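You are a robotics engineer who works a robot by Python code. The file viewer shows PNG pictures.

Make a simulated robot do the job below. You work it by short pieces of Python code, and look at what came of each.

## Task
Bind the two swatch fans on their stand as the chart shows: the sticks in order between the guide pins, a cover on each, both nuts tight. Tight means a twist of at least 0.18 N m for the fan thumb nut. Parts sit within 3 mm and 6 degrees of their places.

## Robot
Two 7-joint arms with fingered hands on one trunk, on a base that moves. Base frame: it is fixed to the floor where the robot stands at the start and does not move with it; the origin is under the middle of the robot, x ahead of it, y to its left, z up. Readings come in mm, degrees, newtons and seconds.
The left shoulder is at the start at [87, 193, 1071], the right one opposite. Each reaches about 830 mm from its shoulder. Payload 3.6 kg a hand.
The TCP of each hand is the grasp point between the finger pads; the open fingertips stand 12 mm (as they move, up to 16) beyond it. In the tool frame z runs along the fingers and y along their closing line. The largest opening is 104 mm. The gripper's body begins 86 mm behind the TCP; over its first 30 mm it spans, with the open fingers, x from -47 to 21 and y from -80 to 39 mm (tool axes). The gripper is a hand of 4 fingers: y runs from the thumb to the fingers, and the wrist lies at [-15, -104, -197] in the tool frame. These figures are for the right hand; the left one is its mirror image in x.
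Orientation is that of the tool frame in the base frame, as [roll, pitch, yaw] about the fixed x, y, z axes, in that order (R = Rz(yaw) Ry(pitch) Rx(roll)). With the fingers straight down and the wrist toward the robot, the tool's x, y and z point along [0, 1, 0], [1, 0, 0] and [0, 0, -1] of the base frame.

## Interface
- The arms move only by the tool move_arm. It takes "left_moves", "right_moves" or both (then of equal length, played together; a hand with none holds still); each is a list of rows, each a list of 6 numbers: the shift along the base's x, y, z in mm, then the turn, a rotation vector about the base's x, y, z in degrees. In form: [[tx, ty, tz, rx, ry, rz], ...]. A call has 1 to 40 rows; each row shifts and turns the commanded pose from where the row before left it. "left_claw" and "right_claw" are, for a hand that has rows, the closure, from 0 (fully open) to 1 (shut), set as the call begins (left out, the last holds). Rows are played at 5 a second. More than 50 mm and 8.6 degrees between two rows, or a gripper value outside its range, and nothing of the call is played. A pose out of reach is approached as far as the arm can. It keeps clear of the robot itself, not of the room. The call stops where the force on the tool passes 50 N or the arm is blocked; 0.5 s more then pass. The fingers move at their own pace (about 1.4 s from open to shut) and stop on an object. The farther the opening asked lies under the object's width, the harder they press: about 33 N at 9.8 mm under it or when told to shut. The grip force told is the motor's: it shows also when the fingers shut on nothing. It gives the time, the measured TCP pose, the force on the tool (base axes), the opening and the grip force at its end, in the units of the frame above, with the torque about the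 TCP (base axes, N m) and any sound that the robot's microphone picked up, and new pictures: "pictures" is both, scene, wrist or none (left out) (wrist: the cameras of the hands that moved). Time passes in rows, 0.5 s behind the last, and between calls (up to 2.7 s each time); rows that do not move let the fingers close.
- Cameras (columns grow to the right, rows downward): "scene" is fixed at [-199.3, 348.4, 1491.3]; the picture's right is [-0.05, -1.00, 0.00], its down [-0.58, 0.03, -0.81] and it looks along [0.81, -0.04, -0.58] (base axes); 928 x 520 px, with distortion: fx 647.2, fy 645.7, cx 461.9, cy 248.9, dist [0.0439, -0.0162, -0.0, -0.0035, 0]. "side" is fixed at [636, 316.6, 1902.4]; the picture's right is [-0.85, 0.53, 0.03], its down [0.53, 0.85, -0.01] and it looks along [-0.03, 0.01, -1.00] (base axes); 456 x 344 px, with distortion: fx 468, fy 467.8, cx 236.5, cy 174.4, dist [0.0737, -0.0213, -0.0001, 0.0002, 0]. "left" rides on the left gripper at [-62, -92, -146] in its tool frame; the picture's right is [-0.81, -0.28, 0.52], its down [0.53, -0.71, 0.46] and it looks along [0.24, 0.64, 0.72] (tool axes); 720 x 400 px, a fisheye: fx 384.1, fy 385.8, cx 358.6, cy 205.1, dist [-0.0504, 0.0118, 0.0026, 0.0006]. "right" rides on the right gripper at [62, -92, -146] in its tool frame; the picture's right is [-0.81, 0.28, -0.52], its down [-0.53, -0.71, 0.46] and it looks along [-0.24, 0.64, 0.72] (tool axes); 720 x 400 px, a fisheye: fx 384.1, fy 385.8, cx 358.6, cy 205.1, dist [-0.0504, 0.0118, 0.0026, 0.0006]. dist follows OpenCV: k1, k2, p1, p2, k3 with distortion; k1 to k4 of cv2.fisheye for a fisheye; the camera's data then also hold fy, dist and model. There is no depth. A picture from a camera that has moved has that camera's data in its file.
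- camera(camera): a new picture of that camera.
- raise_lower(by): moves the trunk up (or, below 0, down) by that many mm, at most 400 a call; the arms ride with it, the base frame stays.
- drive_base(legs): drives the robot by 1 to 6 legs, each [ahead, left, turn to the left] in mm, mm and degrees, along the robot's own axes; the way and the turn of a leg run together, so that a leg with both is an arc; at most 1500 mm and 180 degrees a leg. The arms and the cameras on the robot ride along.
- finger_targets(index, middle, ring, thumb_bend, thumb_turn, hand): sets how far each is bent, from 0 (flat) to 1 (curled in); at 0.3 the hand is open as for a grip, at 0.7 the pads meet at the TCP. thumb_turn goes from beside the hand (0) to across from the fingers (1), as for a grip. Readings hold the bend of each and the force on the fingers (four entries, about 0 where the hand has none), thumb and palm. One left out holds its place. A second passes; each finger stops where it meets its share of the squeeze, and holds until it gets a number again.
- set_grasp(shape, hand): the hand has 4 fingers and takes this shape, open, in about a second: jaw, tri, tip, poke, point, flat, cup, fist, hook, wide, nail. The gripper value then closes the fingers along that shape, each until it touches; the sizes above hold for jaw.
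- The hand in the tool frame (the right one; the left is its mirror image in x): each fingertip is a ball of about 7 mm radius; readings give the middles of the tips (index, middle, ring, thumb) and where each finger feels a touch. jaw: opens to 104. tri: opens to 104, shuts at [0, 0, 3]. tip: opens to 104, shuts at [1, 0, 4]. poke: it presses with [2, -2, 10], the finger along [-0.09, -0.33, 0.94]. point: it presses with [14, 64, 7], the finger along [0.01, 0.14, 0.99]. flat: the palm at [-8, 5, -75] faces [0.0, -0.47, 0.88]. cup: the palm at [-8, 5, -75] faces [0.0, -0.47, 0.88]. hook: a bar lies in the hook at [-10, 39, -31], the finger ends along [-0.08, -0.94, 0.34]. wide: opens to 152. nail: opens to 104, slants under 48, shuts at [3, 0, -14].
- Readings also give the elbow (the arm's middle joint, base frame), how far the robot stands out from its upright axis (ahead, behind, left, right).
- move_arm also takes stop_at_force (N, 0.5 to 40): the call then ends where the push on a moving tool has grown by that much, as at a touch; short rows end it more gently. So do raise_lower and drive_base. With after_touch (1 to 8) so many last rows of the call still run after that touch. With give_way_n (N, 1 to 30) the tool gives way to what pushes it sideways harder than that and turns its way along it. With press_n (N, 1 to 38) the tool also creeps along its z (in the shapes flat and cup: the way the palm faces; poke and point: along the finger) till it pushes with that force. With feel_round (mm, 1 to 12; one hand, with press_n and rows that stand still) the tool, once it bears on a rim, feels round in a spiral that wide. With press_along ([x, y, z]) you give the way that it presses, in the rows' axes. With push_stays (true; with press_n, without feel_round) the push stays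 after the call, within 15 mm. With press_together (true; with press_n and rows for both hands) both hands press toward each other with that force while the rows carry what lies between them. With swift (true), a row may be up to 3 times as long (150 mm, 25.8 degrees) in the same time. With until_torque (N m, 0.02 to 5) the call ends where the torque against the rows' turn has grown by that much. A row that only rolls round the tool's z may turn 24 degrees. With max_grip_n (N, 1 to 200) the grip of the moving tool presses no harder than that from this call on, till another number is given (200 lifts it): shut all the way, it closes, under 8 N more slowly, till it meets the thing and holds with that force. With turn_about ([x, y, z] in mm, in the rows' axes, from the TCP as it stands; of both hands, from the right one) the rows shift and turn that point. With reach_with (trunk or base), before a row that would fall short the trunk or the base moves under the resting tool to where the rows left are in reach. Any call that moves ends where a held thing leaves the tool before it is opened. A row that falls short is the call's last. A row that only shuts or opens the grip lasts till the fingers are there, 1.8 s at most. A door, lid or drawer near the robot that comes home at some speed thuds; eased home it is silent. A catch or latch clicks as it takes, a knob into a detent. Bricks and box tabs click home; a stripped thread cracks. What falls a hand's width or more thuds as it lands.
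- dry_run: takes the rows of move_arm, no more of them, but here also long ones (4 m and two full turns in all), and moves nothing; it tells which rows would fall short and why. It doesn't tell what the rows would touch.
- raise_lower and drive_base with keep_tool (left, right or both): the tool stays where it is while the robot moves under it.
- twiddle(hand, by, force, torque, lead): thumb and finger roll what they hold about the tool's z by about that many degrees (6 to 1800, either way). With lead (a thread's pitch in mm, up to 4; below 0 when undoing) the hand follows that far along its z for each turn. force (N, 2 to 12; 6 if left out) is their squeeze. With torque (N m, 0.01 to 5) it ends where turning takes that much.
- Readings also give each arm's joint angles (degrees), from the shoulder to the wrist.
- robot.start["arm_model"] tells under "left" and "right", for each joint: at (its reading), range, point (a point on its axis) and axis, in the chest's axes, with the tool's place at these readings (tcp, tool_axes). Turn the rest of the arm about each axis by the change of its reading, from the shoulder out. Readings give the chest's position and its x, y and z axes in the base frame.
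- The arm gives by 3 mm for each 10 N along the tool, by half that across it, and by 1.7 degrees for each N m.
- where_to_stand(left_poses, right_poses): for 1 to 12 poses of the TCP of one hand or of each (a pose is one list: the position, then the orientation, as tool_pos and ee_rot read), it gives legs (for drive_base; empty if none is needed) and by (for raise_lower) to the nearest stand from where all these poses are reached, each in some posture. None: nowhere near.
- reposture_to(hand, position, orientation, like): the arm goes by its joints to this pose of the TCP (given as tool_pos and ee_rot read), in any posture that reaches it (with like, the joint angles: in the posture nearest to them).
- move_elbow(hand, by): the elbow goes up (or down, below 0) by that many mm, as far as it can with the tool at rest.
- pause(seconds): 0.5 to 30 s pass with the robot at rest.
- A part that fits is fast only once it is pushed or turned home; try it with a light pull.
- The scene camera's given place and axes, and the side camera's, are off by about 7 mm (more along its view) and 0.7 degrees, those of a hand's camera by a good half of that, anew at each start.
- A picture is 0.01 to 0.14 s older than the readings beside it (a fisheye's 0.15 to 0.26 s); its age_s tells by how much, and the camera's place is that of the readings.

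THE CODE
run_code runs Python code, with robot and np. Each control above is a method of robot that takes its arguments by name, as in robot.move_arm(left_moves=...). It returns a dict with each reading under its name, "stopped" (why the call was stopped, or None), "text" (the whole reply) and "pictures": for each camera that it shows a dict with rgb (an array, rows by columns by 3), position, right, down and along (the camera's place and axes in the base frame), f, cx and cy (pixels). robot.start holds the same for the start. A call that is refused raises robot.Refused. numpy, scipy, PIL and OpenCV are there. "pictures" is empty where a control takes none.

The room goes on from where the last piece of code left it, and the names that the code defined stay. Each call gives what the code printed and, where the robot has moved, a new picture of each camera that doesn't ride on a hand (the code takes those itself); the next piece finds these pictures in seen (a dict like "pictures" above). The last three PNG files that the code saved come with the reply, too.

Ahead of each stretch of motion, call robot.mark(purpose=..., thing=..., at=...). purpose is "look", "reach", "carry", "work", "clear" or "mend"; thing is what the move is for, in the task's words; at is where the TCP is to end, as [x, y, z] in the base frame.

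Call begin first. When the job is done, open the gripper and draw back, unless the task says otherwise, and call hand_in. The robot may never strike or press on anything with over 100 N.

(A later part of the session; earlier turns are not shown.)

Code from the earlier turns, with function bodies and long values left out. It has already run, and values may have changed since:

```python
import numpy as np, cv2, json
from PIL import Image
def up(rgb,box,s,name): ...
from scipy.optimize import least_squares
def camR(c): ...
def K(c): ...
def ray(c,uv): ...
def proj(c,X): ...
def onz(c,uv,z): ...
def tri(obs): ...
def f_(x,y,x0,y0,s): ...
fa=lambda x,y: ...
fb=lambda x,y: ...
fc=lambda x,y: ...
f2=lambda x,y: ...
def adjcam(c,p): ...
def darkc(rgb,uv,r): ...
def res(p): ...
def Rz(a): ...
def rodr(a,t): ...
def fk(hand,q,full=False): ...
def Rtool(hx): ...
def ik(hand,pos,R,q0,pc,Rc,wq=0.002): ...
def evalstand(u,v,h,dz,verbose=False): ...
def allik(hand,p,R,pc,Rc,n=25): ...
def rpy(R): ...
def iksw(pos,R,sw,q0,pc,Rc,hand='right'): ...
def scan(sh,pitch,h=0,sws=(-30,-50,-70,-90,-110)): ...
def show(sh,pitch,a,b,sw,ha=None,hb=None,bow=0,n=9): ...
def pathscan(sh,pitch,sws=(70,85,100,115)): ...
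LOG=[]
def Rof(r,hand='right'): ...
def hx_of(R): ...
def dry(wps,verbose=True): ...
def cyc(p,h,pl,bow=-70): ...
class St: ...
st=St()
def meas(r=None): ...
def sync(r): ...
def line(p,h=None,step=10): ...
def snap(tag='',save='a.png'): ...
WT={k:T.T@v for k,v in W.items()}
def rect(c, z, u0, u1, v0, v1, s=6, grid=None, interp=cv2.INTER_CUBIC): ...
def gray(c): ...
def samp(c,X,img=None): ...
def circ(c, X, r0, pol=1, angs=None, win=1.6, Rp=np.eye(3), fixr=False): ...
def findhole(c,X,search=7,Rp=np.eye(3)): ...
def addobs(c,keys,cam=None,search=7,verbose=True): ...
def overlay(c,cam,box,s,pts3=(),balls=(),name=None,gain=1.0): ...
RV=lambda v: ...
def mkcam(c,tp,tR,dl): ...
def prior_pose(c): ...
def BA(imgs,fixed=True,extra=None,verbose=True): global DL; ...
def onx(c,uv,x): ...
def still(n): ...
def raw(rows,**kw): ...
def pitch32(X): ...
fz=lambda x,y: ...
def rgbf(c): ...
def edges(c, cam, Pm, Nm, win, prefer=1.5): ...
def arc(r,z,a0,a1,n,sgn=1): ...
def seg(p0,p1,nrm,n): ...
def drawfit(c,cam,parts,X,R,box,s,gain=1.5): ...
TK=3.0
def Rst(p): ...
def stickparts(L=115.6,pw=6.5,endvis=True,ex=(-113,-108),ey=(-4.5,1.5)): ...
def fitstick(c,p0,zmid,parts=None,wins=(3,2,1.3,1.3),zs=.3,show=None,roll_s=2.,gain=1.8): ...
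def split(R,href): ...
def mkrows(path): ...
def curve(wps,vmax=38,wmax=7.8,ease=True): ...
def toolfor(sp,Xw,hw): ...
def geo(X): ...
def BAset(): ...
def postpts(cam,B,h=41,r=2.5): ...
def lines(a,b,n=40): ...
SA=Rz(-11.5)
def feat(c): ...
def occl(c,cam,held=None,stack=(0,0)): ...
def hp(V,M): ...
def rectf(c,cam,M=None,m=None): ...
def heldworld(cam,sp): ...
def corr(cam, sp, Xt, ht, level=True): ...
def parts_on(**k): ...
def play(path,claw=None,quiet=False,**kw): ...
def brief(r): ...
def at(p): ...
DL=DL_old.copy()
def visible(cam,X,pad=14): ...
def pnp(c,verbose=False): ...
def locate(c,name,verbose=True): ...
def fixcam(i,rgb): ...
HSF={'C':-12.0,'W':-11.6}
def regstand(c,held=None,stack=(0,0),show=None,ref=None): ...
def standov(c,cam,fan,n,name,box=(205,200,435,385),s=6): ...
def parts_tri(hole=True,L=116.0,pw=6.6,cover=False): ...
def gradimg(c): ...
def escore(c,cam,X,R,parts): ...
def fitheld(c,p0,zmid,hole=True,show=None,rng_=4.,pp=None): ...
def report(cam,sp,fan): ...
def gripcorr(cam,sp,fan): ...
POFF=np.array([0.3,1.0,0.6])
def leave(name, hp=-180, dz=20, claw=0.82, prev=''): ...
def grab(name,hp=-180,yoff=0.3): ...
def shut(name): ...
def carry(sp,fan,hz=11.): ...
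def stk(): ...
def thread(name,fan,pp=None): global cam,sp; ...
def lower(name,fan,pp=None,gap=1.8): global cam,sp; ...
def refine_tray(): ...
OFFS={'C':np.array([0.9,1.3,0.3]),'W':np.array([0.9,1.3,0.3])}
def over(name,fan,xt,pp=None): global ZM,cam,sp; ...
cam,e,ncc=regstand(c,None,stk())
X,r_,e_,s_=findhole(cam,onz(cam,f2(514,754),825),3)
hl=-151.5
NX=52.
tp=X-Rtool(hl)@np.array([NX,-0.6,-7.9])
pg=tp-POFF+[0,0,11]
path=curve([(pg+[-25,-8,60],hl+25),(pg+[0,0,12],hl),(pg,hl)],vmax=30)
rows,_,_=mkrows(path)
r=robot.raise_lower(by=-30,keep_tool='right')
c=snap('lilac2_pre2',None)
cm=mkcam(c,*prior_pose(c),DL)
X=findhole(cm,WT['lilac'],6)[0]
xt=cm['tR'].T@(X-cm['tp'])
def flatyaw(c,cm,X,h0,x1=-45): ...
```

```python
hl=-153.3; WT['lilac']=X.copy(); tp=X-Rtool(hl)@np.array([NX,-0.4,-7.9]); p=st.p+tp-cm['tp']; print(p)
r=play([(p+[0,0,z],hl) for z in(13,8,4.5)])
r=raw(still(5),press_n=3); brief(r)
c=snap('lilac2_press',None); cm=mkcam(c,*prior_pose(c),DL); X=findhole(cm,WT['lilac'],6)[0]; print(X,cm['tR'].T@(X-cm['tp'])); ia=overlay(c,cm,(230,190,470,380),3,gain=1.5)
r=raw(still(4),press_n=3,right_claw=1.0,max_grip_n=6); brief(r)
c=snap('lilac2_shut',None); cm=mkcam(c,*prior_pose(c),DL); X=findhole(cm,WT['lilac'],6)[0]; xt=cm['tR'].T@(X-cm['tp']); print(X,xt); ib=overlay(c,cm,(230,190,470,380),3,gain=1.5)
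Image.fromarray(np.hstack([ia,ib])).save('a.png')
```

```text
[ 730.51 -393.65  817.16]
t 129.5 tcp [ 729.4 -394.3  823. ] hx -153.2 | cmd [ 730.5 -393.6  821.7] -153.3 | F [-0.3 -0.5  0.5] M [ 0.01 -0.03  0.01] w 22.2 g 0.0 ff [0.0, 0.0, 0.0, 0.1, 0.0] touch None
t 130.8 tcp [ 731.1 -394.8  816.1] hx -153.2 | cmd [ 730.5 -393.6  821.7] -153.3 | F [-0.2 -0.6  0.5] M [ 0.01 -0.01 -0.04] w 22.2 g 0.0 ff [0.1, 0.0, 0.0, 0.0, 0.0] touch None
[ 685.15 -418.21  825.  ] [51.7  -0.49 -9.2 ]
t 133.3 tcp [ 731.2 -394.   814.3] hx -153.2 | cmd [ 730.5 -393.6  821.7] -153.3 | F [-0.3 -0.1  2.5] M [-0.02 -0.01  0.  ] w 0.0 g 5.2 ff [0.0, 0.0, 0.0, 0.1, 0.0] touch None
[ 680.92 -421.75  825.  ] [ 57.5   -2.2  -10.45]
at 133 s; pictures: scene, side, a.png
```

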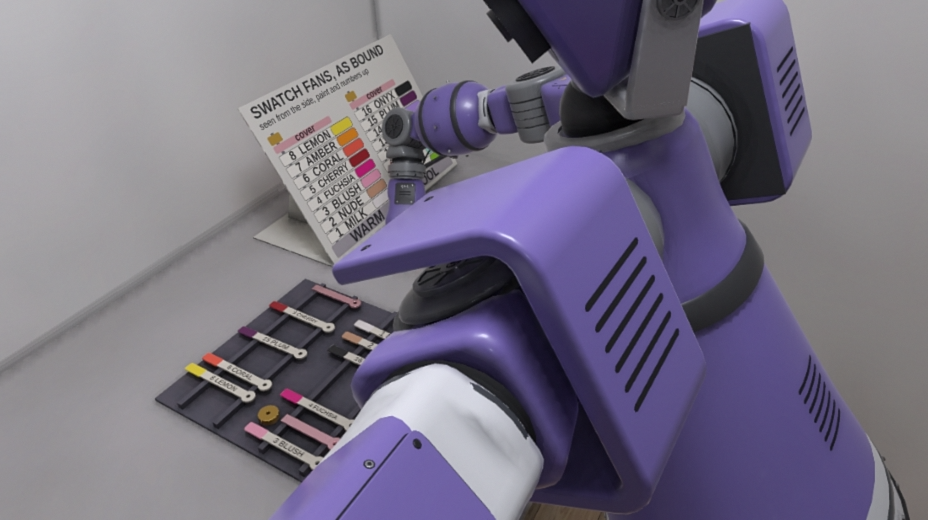

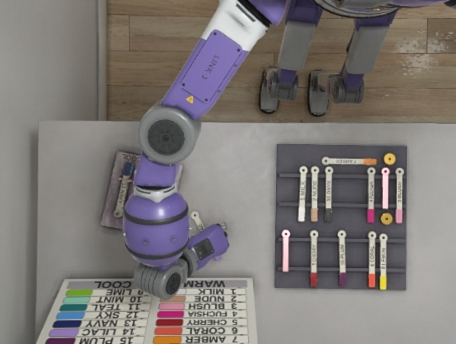

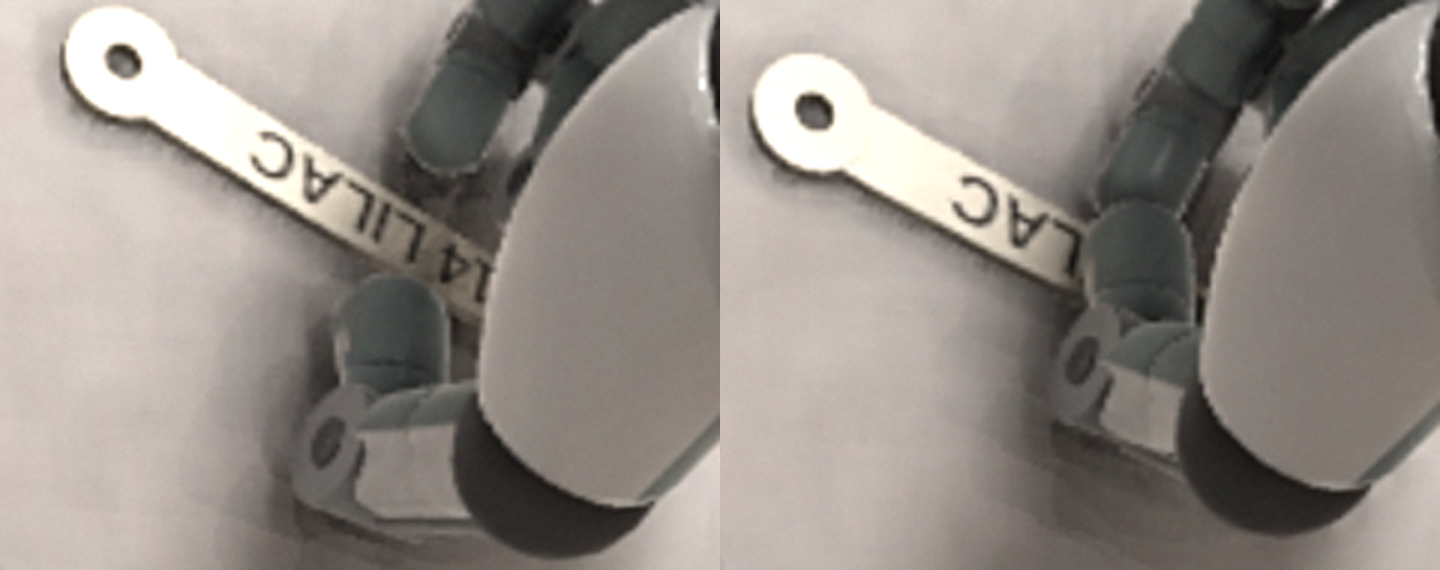

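```python
print(st.r['right_mean force'])
st.p[2]=814.0
r=play([(st.p+[0,0,4],hl),(st.p+[0,0,5],hl)],claw=0.78)
c=snap('lilac2_re','a.png'); cm=mkcam(c,*prior_pose(c),DL)
k0=[a for a in LOG if a['tag']=='lilac_over'][0]; k1=[a for a in LOG if a['tag']=='lilac2_pre2'][0]; k2=[a for a in LOG if a['tag']=='lilac2_press'][0]
ob=[]
for k in(k0,k1,k2):
    q=k['cam'] if k is k0 else mkcam(k,*prior_pose(k),DL); ob.append((q,proj(q,findhole(q,WT['lilac'],6)[0])))
print('triangulated before the nudge',tri(ob))
for z in(819,821,823):
    X=findhole(cm,[681,-421,z],7)[0]; print(X,cm['tR'].T@(X-cm['tp']),flatyaw(c,cm,X,hl+4))
```

```text
[-0.02, 0.06, 2.03]
t 134.2 tcp [ 731.5 -394.5  818.8] hx -153.2 | cmd [ 730.5 -393.6  819. ] -153.3 | F [ 0.4 -0.3  0.1] M [ 0.03  0.02 -0.01] w 23.4 g 0.1 ff [0.1, 0.0, 0.0, 0.0, 0.0] touch None
triangulated before the nudge (array([ 684.41, -415.99,  821.98]), [array([ 1.1, -0.5]), array([-0. ,  1.9]), array([ 0.5, -0.3])])
[ 688.93 -424.39  819.  ] [51.53 -7.48 -0.7 ] -150.4000000000003
[ 689.34 -425.49  821.  ] [51.66 -8.64 -2.7 ] -150.4000000000003
[ 689.74 -426.61  823.  ] [51.8  -9.83 -4.69] -150.3000000000003
at 134 s; pictures: scene, side, a.png
```

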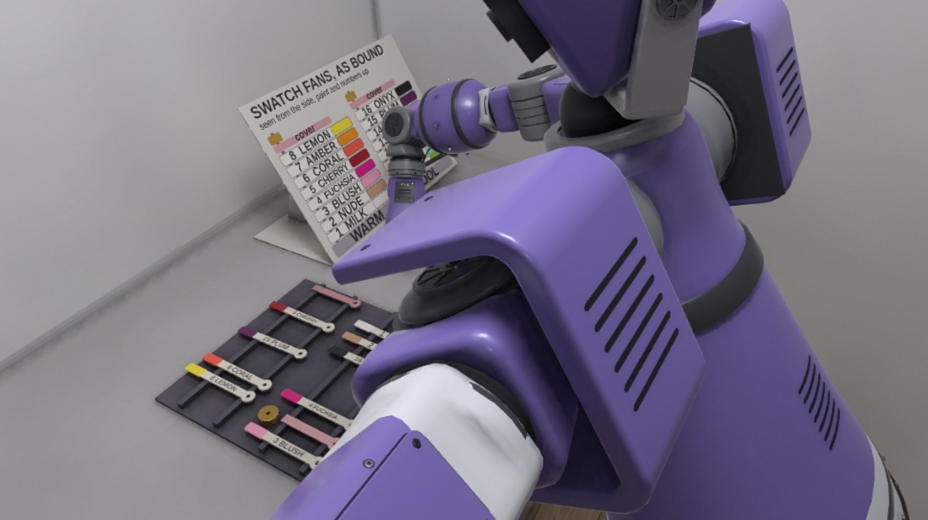

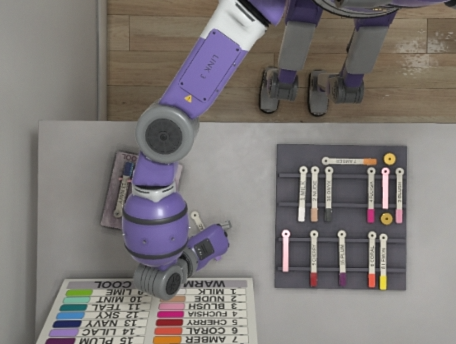

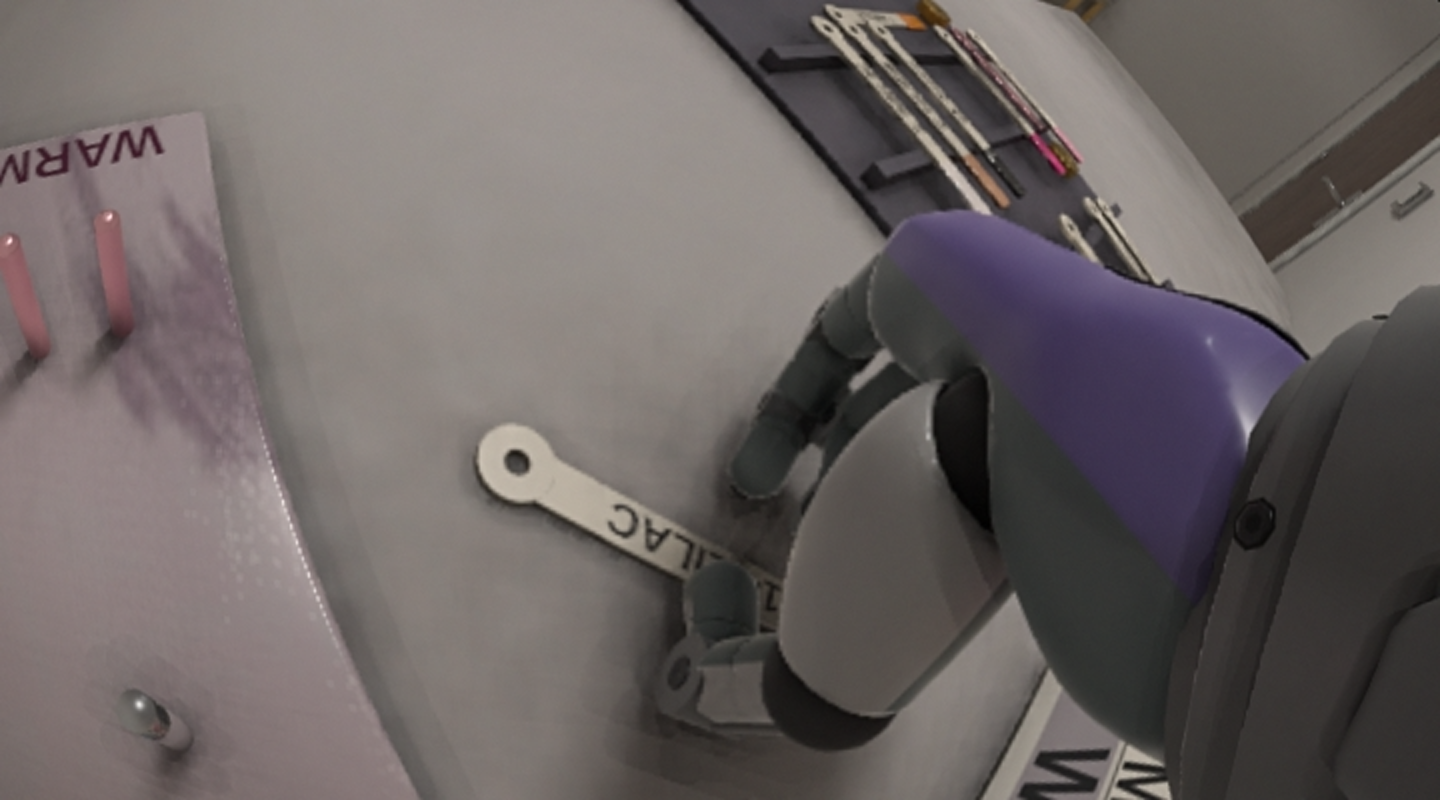

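```python
hl=-150.4; X=findhole(cm,[689.5,-425.8,821.7],4)[0]; WT['lilac']=X.copy(); tp=X-Rtool(hl)@np.array([NX,-0.4,-7.9]); p=st.p+tp-cm['tp']; print(p)
r=play([(p+[0,0,4.5],hl),(p+[0,0,2.5],hl)])
r=raw(still(7),press_n=3); brief(r); print(r['right_finger forces'],r['right_mean force'],r['right_fingertips'])
c=snap('lilac2_press2',None); cm=mkcam(c,*prior_pose(c),DL); X=findhole(cm,WT['lilac'],6)[0]; print(X,cm['tR'].T@(X-cm['tp'])); overlay(c,cm,(230,190,470,380),5,gain=1.5,name='a.png');
```

```text
[ 733.45 -399.03  814.38]
t 135.1 tcp [ 733.5 -399.8  816.4] hx -150.4 | cmd [ 733.4 -399.   816.9] -150.4 | F [-0.2 -0.6 -0.1] M [ 0.02 -0.03  0.  ] w 22.6 g 0.1 ff [0.0, 0.0, 0.0, 0.0, 0.0] touch None
t 136.6 tcp [ 734.2 -399.6  812.6] hx -150.5 | cmd [ 733.4 -399.   816.9] -150.4 | F [-0.1 -0.2  2.6] M [0.01 0.02 0.02] w 22.7 g 0.1 ff [2.0, 0.0, 0.1, 0.0, 0.7] touch [[6.1, 14.3, -7.1], None, None, [2.0, -18.6, -6.7]]
[2.0, 0.0, 0.1, 0.0, 0.7, 0.0] [-0.13, -0.21, 1.35] [[2.7, 17.5, -13.6], [-8.9, -4.0, -46.8], [-24.8, -6.8, -54.7], [1.8, -19.3, -14.7]]
[ 689.09 -425.56  821.7 ] [52.41 -0.54 -8.99]
at 137 s; pictures: scene, side, a.png
```

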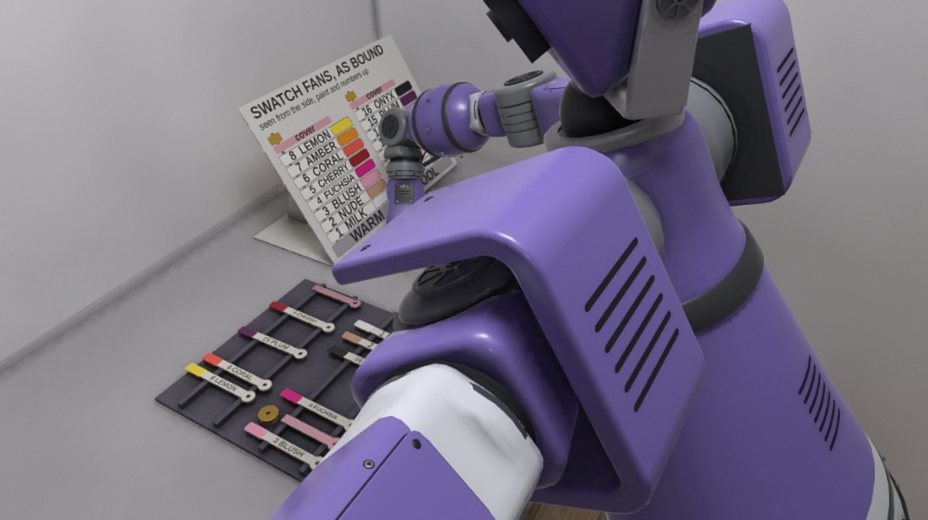

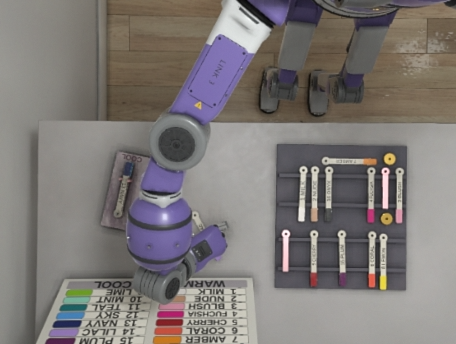

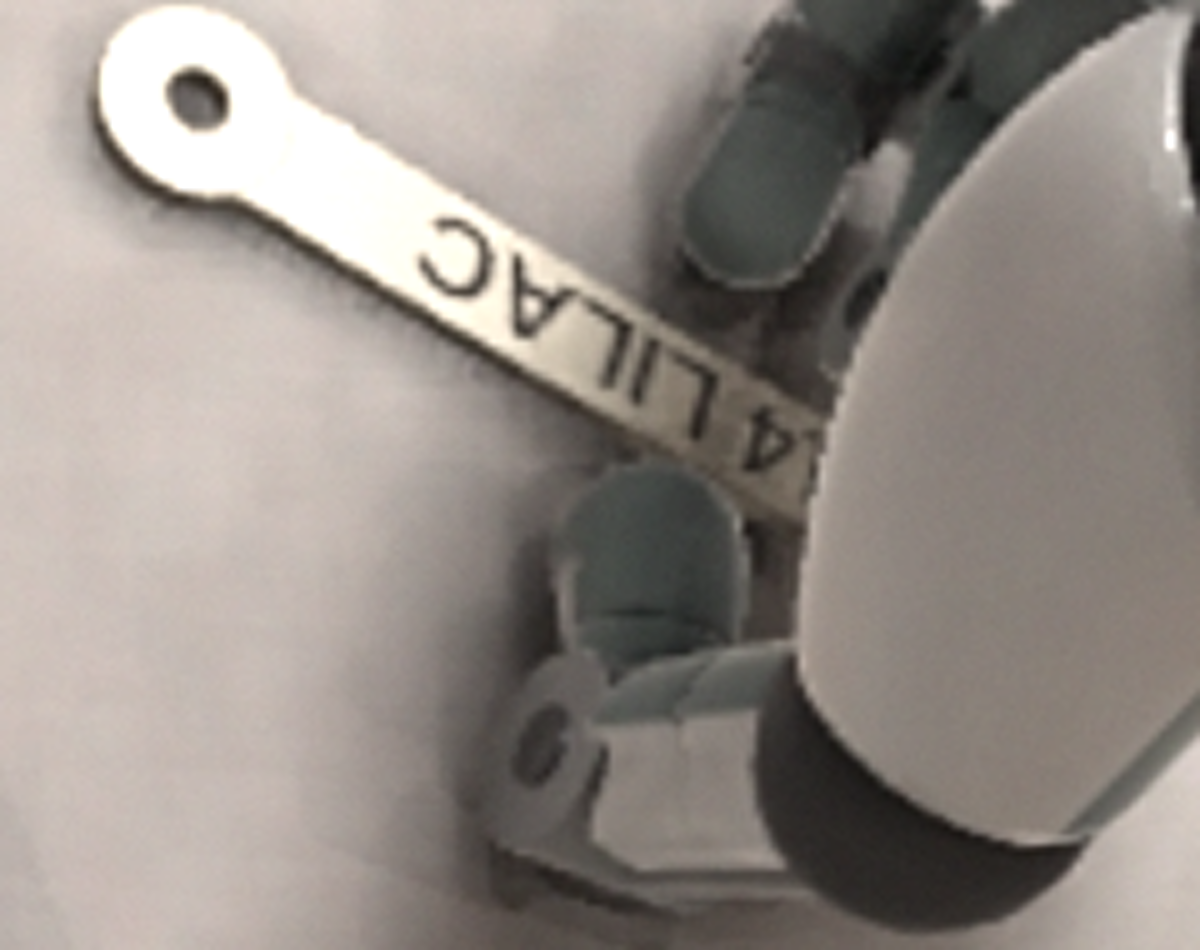

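```python
r=raw(still(4),press_n=3,right_claw=1.0,max_grip_n=5); brief(r)
c=snap('lilac2_shut2',None); cm=mkcam(c,*prior_pose(c),DL); X=findhole(cm,WT['lilac'],6)[0]; xt=cm['tR'].T@(X-cm['tp']); print(X,xt); ia=overlay(c,cm,(230,190,470,380),3,gain=1.5)
assert r['right_width']>6
st.p[2]=812.3
robot.mark(purpose='carry',thing='stick 14 LILAC',at=at(WT['postCb']-SA[:,0]*52+[0,0,14]))
r=play([(st.p+[0,0,z],hl) for z in(4,12,20)])
c=snap('lilac2_lift',None); ib=overlay(c,cm,(230,190,470,380),3,gain=1.5); Image.fromarray(np.hstack([ia,ib])).save('a.png')
```

```text
t 137.9 tcp [ 733.6 -399.1  813.6] hx -150.5 | cmd [ 733.4 -399.   816.9] -150.4 | F [0.6 0.9 3.9] M [-0.01  0.05  0.  ] w 7.6 g 4.9 ff [6.3, 0.1, 0.0, 0.1, 4.2] touch [[3.7, 6.9, -8.1], None, None, [1.2, -8.2, -8.8]]
[ 689.12 -425.97  821.7 ] [52.55 -1.55 -8.25]
t 139.0 tcp [ 733.2 -399.6  831. ] hx -150.5 | cmd [ 733.4 -399.   832.3] -150.4 | F [0.2 0.1 0.4] M [ 0.02 -0.01  0.01] w 7.1 g 5.1 ff [3.9, 0.1, 0.0, 0.0, 4.1] touch [[-0.8, 4.4, -8.3], None, None, [-1.1, -8.1, -8.1]]
at 139 s; pictures: scene, side, a.png
```

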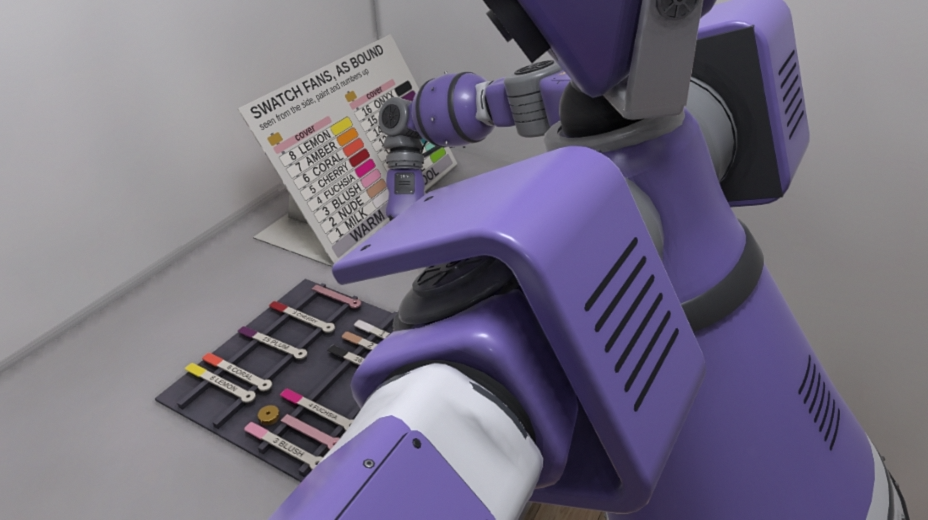

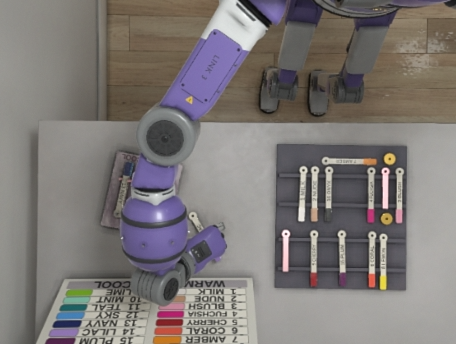

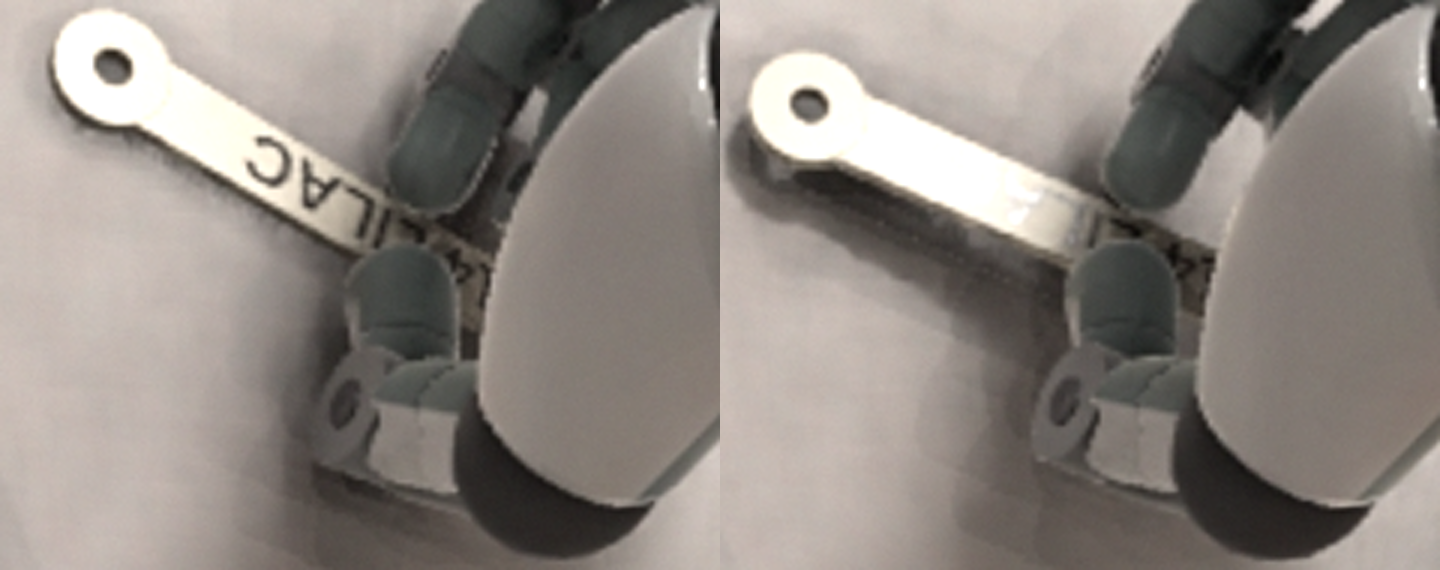

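```python
def fitnail(c,p0,dist,zmid,hole=True,show=None,x1=-42,wins=(4,2.5,1.5,1.3),y0=-1.3):
    ct=mkcam(c,np.zeros(3),np.eye(3),DL); p=np.array(p0,float)
    parts=([arc(2.75,0,0,345,24)] if hole else [])+[arc(9.05,0,40,130 if hole else 75,8),arc(9.05,TK,-125,-20,10),seg([-10,6.05,0],[x1,6.05,0],[0,1,0],12),seg([-10,-6.05,TK],[x1,-6.05,TK],[0,-1,0],12)]
    Pm,Nn,Tt=[np.vstack([a[i] for a in parts]) for i in range(3)]
    for w in wins:
        R=Rst(p); q,n,g=edges(c,ct,p[:3]+Pm@R.T,(Nn@R.T,Tt@R.T),w); wt=np.clip(g/12,0,1)
        def f(p):
            R=Rst(p); mid=p[:3]+R@[-dist,0,TK/2]
            return np.r_[wt*((proj(ct,p[:3]+Pm@R.T)-q)*n).sum(1)/.3,(mid[2]-zmid)/.15,mid[0]/.15,(mid[1]-y0)/1.,p[5]/2]
        s=least_squares(f,p,loss='soft_l1'); p=s.x
    if show:
        u=proj(ct,p[:3]).astype(int); Image.fromarray(drawfit(c,ct,parts,p[:3],Rst(p),(u[0]-30,u[1]-35,u[0]+150,u[1]+85),7,1.2)).save(show)
    return p,np.sqrt(np.mean(s.fun[:-4]**2))*.3,p[:3]+Rst(p)@[-dist,0,TK/2]
def initnail(c,uv,dist,zmid,y0=-1.3):
    ct=mkcam(c,np.zeros(3),np.eye(3),DL)
    mk=lambda a:np.r_[np.array([0,y0,zmid])+Rst([0,0,0,a[0],a[1],0])@[dist,0,-TK/2],a[0],a[1],0]
    return mk(least_squares(lambda a:proj(ct,mk(a)[:3])-uv,[0,0]).x)
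ND=52.5; NZ=-7.0
p0=initnail(c,f_(809-720,104,230,190,3),ND,NZ); print(p0)
sp,rms,mid=fitnail(c,p0,ND,NZ,show='a.png'); print(sp,rms,mid)
```

```text
[52.11 -4.79 -1.46 -7.71 -3.81  0.  ]
[ 52.19  -2.16   2.   -11.63   0.1   12.28] 0.6220762060246446 [ 0.46 -0.31 -6.92]
at 139 s; pictures: a.png
```

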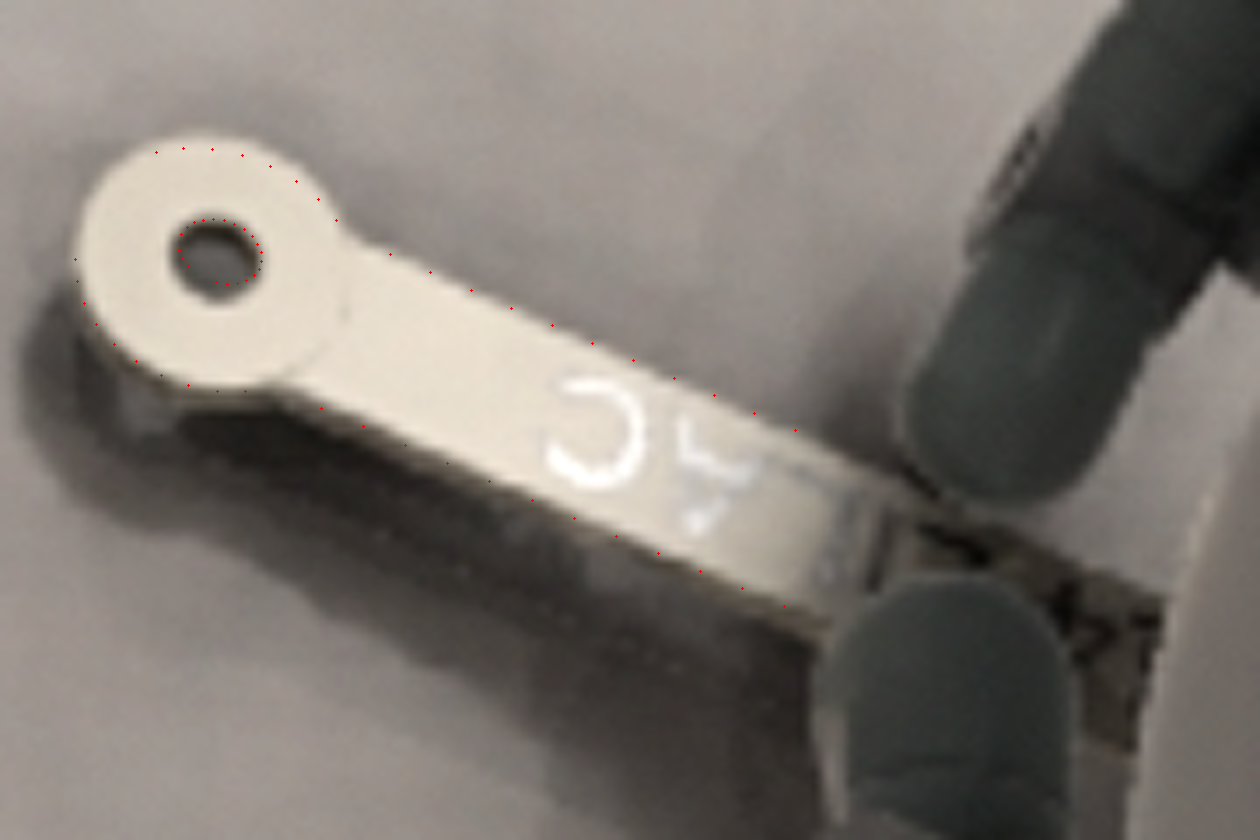

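```python
def fitnail(c,p0,dist,zmid,hole=True,show=None,x1=-42,wins=(4,2.5,1.5,1.3),y0=-1.3,near=0.,gain=1.2):
    ct=mkcam(c,np.zeros(3),np.eye(3),DL); p=np.array(p0,float)
    parts=([arc(2.8,0,0,345,24)] if hole else [])+[arc(9.05,0,40,130 if hole else 75,8),arc(9.05,near,-125,10,12),seg([-10,6.05,0],[x1,6.05,0],[0,1,0],12),seg([-10,-6.05,near],[x1,-6.05,near],[0,-1,0],12)]
    Pm,Nn,Tt=[np.vstack([a[i] for a in parts]) for i in range(3)]
    for w in wins:
        R=Rst(p); q,n,g=edges(c,ct,p[:3]+Pm@R.T,(Nn@R.T,Tt@R.T),w); wt=np.clip(g/12,0,1)
        def f(p):
            R=Rst(p); mid=p[:3]+R@[-dist,0,TK/2]
            return np.r_[wt*((proj(ct,p[:3]+Pm@R.T)-q)*n).sum(1)/.3,(mid[2]-zmid)/.15,mid[0]/.15,(mid[1]-y0)/1.,p[5]/2]
        s=least_squares(f,p,loss='soft_l1'); p=s.x
    if show:
        u=proj(ct,p[:3]).astype(int); Image.fromarray(drawfit(c,ct,parts,p[:3],Rst(p),(u[0]-30,u[1]-35,u[0]+150,u[1]+85),7,gain)).save(show)
    return p,np.sqrt(np.mean(s.fun[:-4]**2))*.3,p[:3]+Rst(p)@[-dist,0,TK/2]
print(fitnail(LOG[-2],[52.5,-1.5,-8.3,0,0,0],ND,-6.8))
sp,rms,mid=fitnail(c,p0,ND,NZ,show='a.png'); print(sp,rms,mid)
```

```text
(array([52.47, -1.48, -8.08, -0.22, -0.28,  0.11]), np.float64(0.14996165838204428), array([-0.04, -1.22, -6.79]))
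[52.26 -4.07  0.08 -9.34 -2.8  -0.67] 0.16070331652673608 [ 0.27 -1.58 -6.98]
at 139 s; pictures: a.png
```

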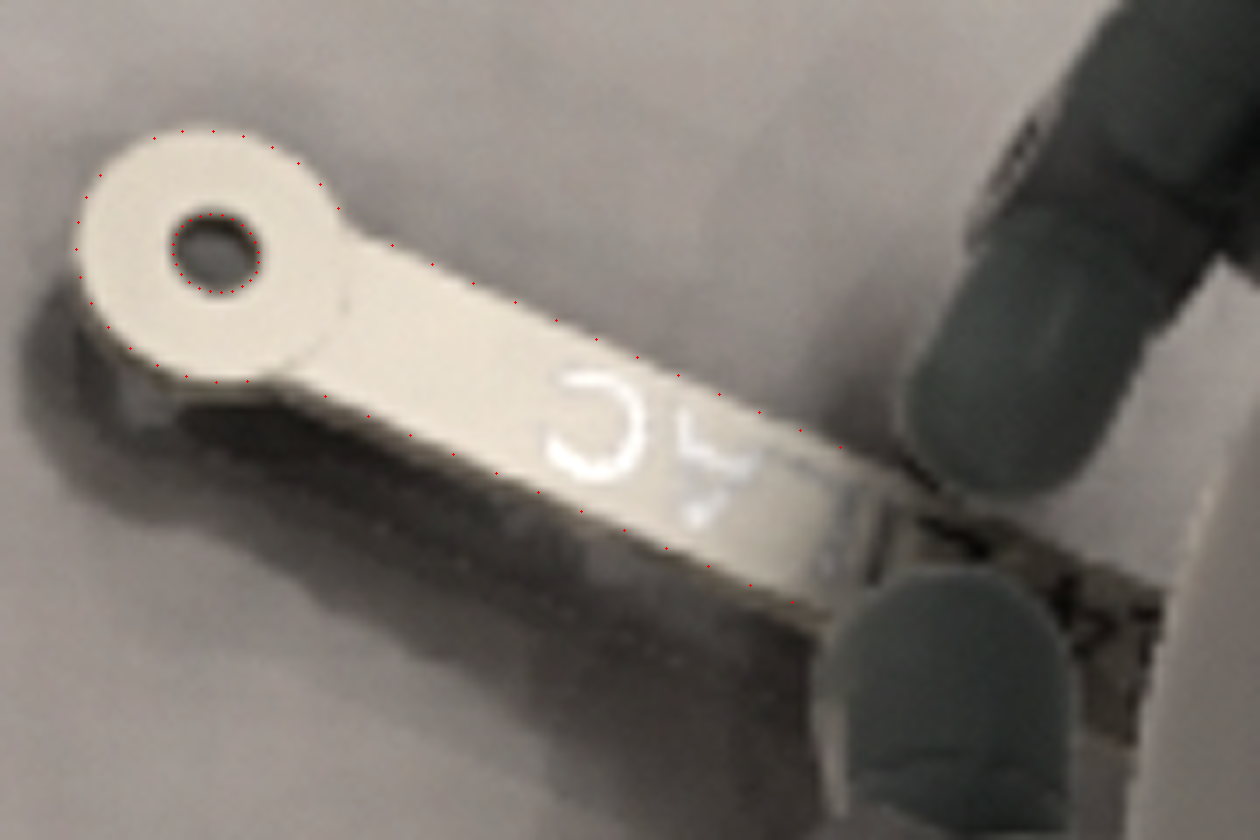

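```python
def toolfor2(sp,Xw,hw,pw):
    R=Rtool(hw)@RV([0,pw,0])@Rst(sp).T; return np.array(Xw,float)-R@sp[:3],R
sp[5]=0
p,R=toolfor2(sp,WT['postCt']+[0,0,16],HSF['C']+.6,-4); h,t=split(R,0); p=p-OFFS['C']; print(p,h,t)
p0=st.p.copy()
path=curve([(p0+[-8,0,40],hl+2),(p0+[-70,-20,78],hl+35),(p+[-25,80,28],h-45,t*.5),(p+[-3,14,12],h-6,t),(p+[0,0,2],h,t)])+[(p,h,t)]
rows,_,_=mkrows(path); o=robot.dry_run(right_moves=rows)['text']; print(len(rows),o); assert o.startswith('every row')
r=play(path); c=snap('lilac2_over','a.png')
```

```text
[ 632.5  -587.82  881.82] -14.388450087673366 [-0.2   5.35  0.  ]
21 every row is in reach
right fingertips at the last pose, as now bent (base frame): [[844.0, 213.0, 895.0], [824.0, 210.0, 936.0], [810.0, 200.0, 942.0], [828.0, 228.0, 896.0]]
t 143.7 tcp [ 633.  -588.2  880.7] hx -14.5 | cmd [ 632.5 -587.8  881.8] -14.4 | F [-0.2 -0.7  0.1] M [ 0.    0.   -0.01] w 6.0 g 5.3 ff [4.2, 0.0, 0.1, 0.0, 4.1] touch [[-0.6, 3.0, -7.3], None, None, [-0.6, -8.5, -6.2]]
at 144 s; pictures: scene, side, a.png
```

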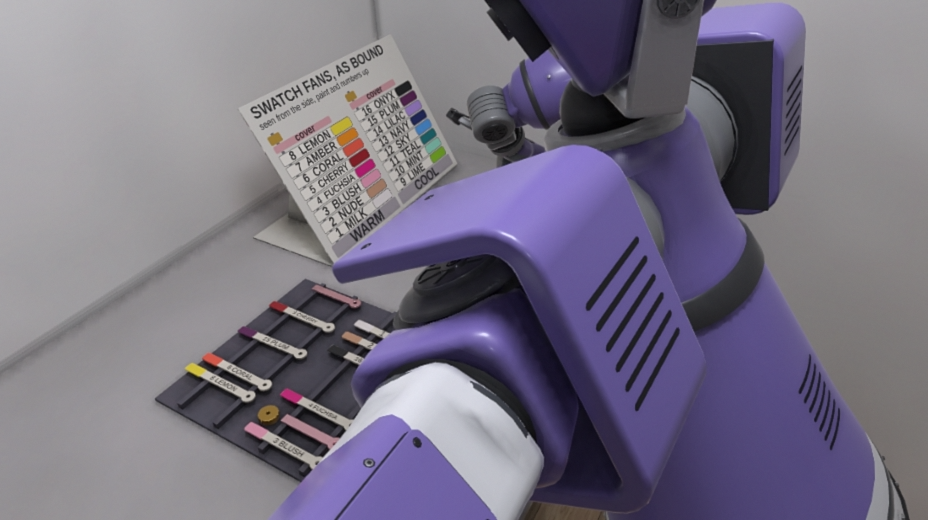

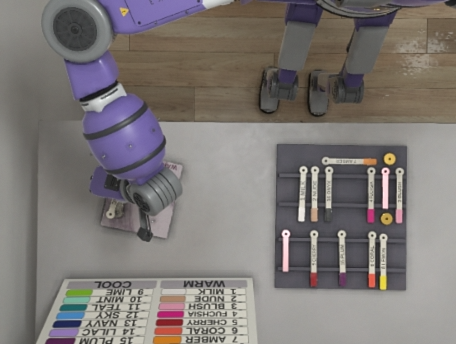

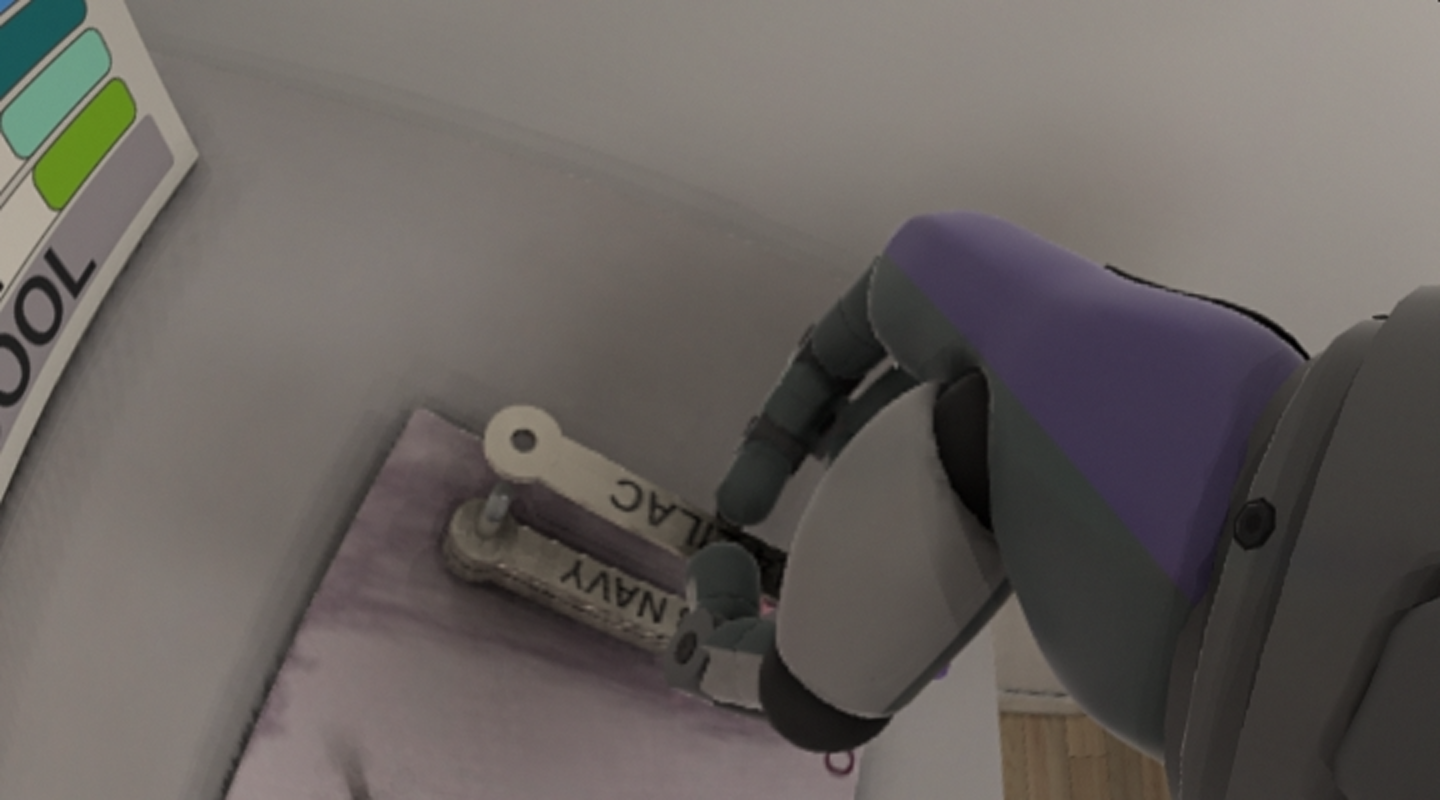

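```python
p0=initnail(c,f2(523,440),ND,NZ+.5,-2.5); print(p0)
for near in(0,3):
    sp,rms,mid=fitnail(c,p0,ND,NZ+.5,y0=-2.5,near=near,show='a.png' if near==0 else None,gain=1.7); ct=mkcam(c,np.zeros(3),np.eye(3),DL); print(near,sp,rms,mid,proj(ct,sp[:3]+Rst(sp)@[-115.5,-6,1.5]))
sp,rms,mid=fitnail(c,p0,ND,NZ+.5,y0=-2.5)
cam,e,ncc=regstand(c,sp,stk()); print(e,ncc); report(cam,sp,'C')
X,hw,pw=heldworld(cam,sp); Rw=cam['tR']@Rst(sp)
overlay(c,cam,(430,305,510,365),10,pts3=[X+a[0]@Rw.T for a in [seg([-115.6,-5,0],[-115.6,6,0],[0,1,0],8),seg([-114,-6.5,3],[-100,-6.5,3],[0,1,0],8)]],gain=1.6,name='b.png')
standov(c,cam,'C',5,'c.png',box=(205,190,405,340),s=6);
```

```text
[52.38 -3.1  -2.76 -5.72 -0.65  0.  ]
0 [ 52.46  -0.46   1.63 -11.1    3.32  -7.92] 0.5804017864235903 [ 0.74 -4.66 -6.49] [468.1  347.02]
3 [52.48 -0.98  0.58 -9.44  0.95 -4.32] 0.20439133436840337 [ 0.46 -2.39 -6.47] [469.71 337.92]
[ 0.06 -1.34  0.9  -0.47] 0.6934763380731785
hole-tip (stand axes) [ 0.66 -6.92 13.93] heading -19.88 pitch -5.24 at pins [ 1.77  3.13 29.14]
at 144 s; pictures: a.png, b.png, c.png
```

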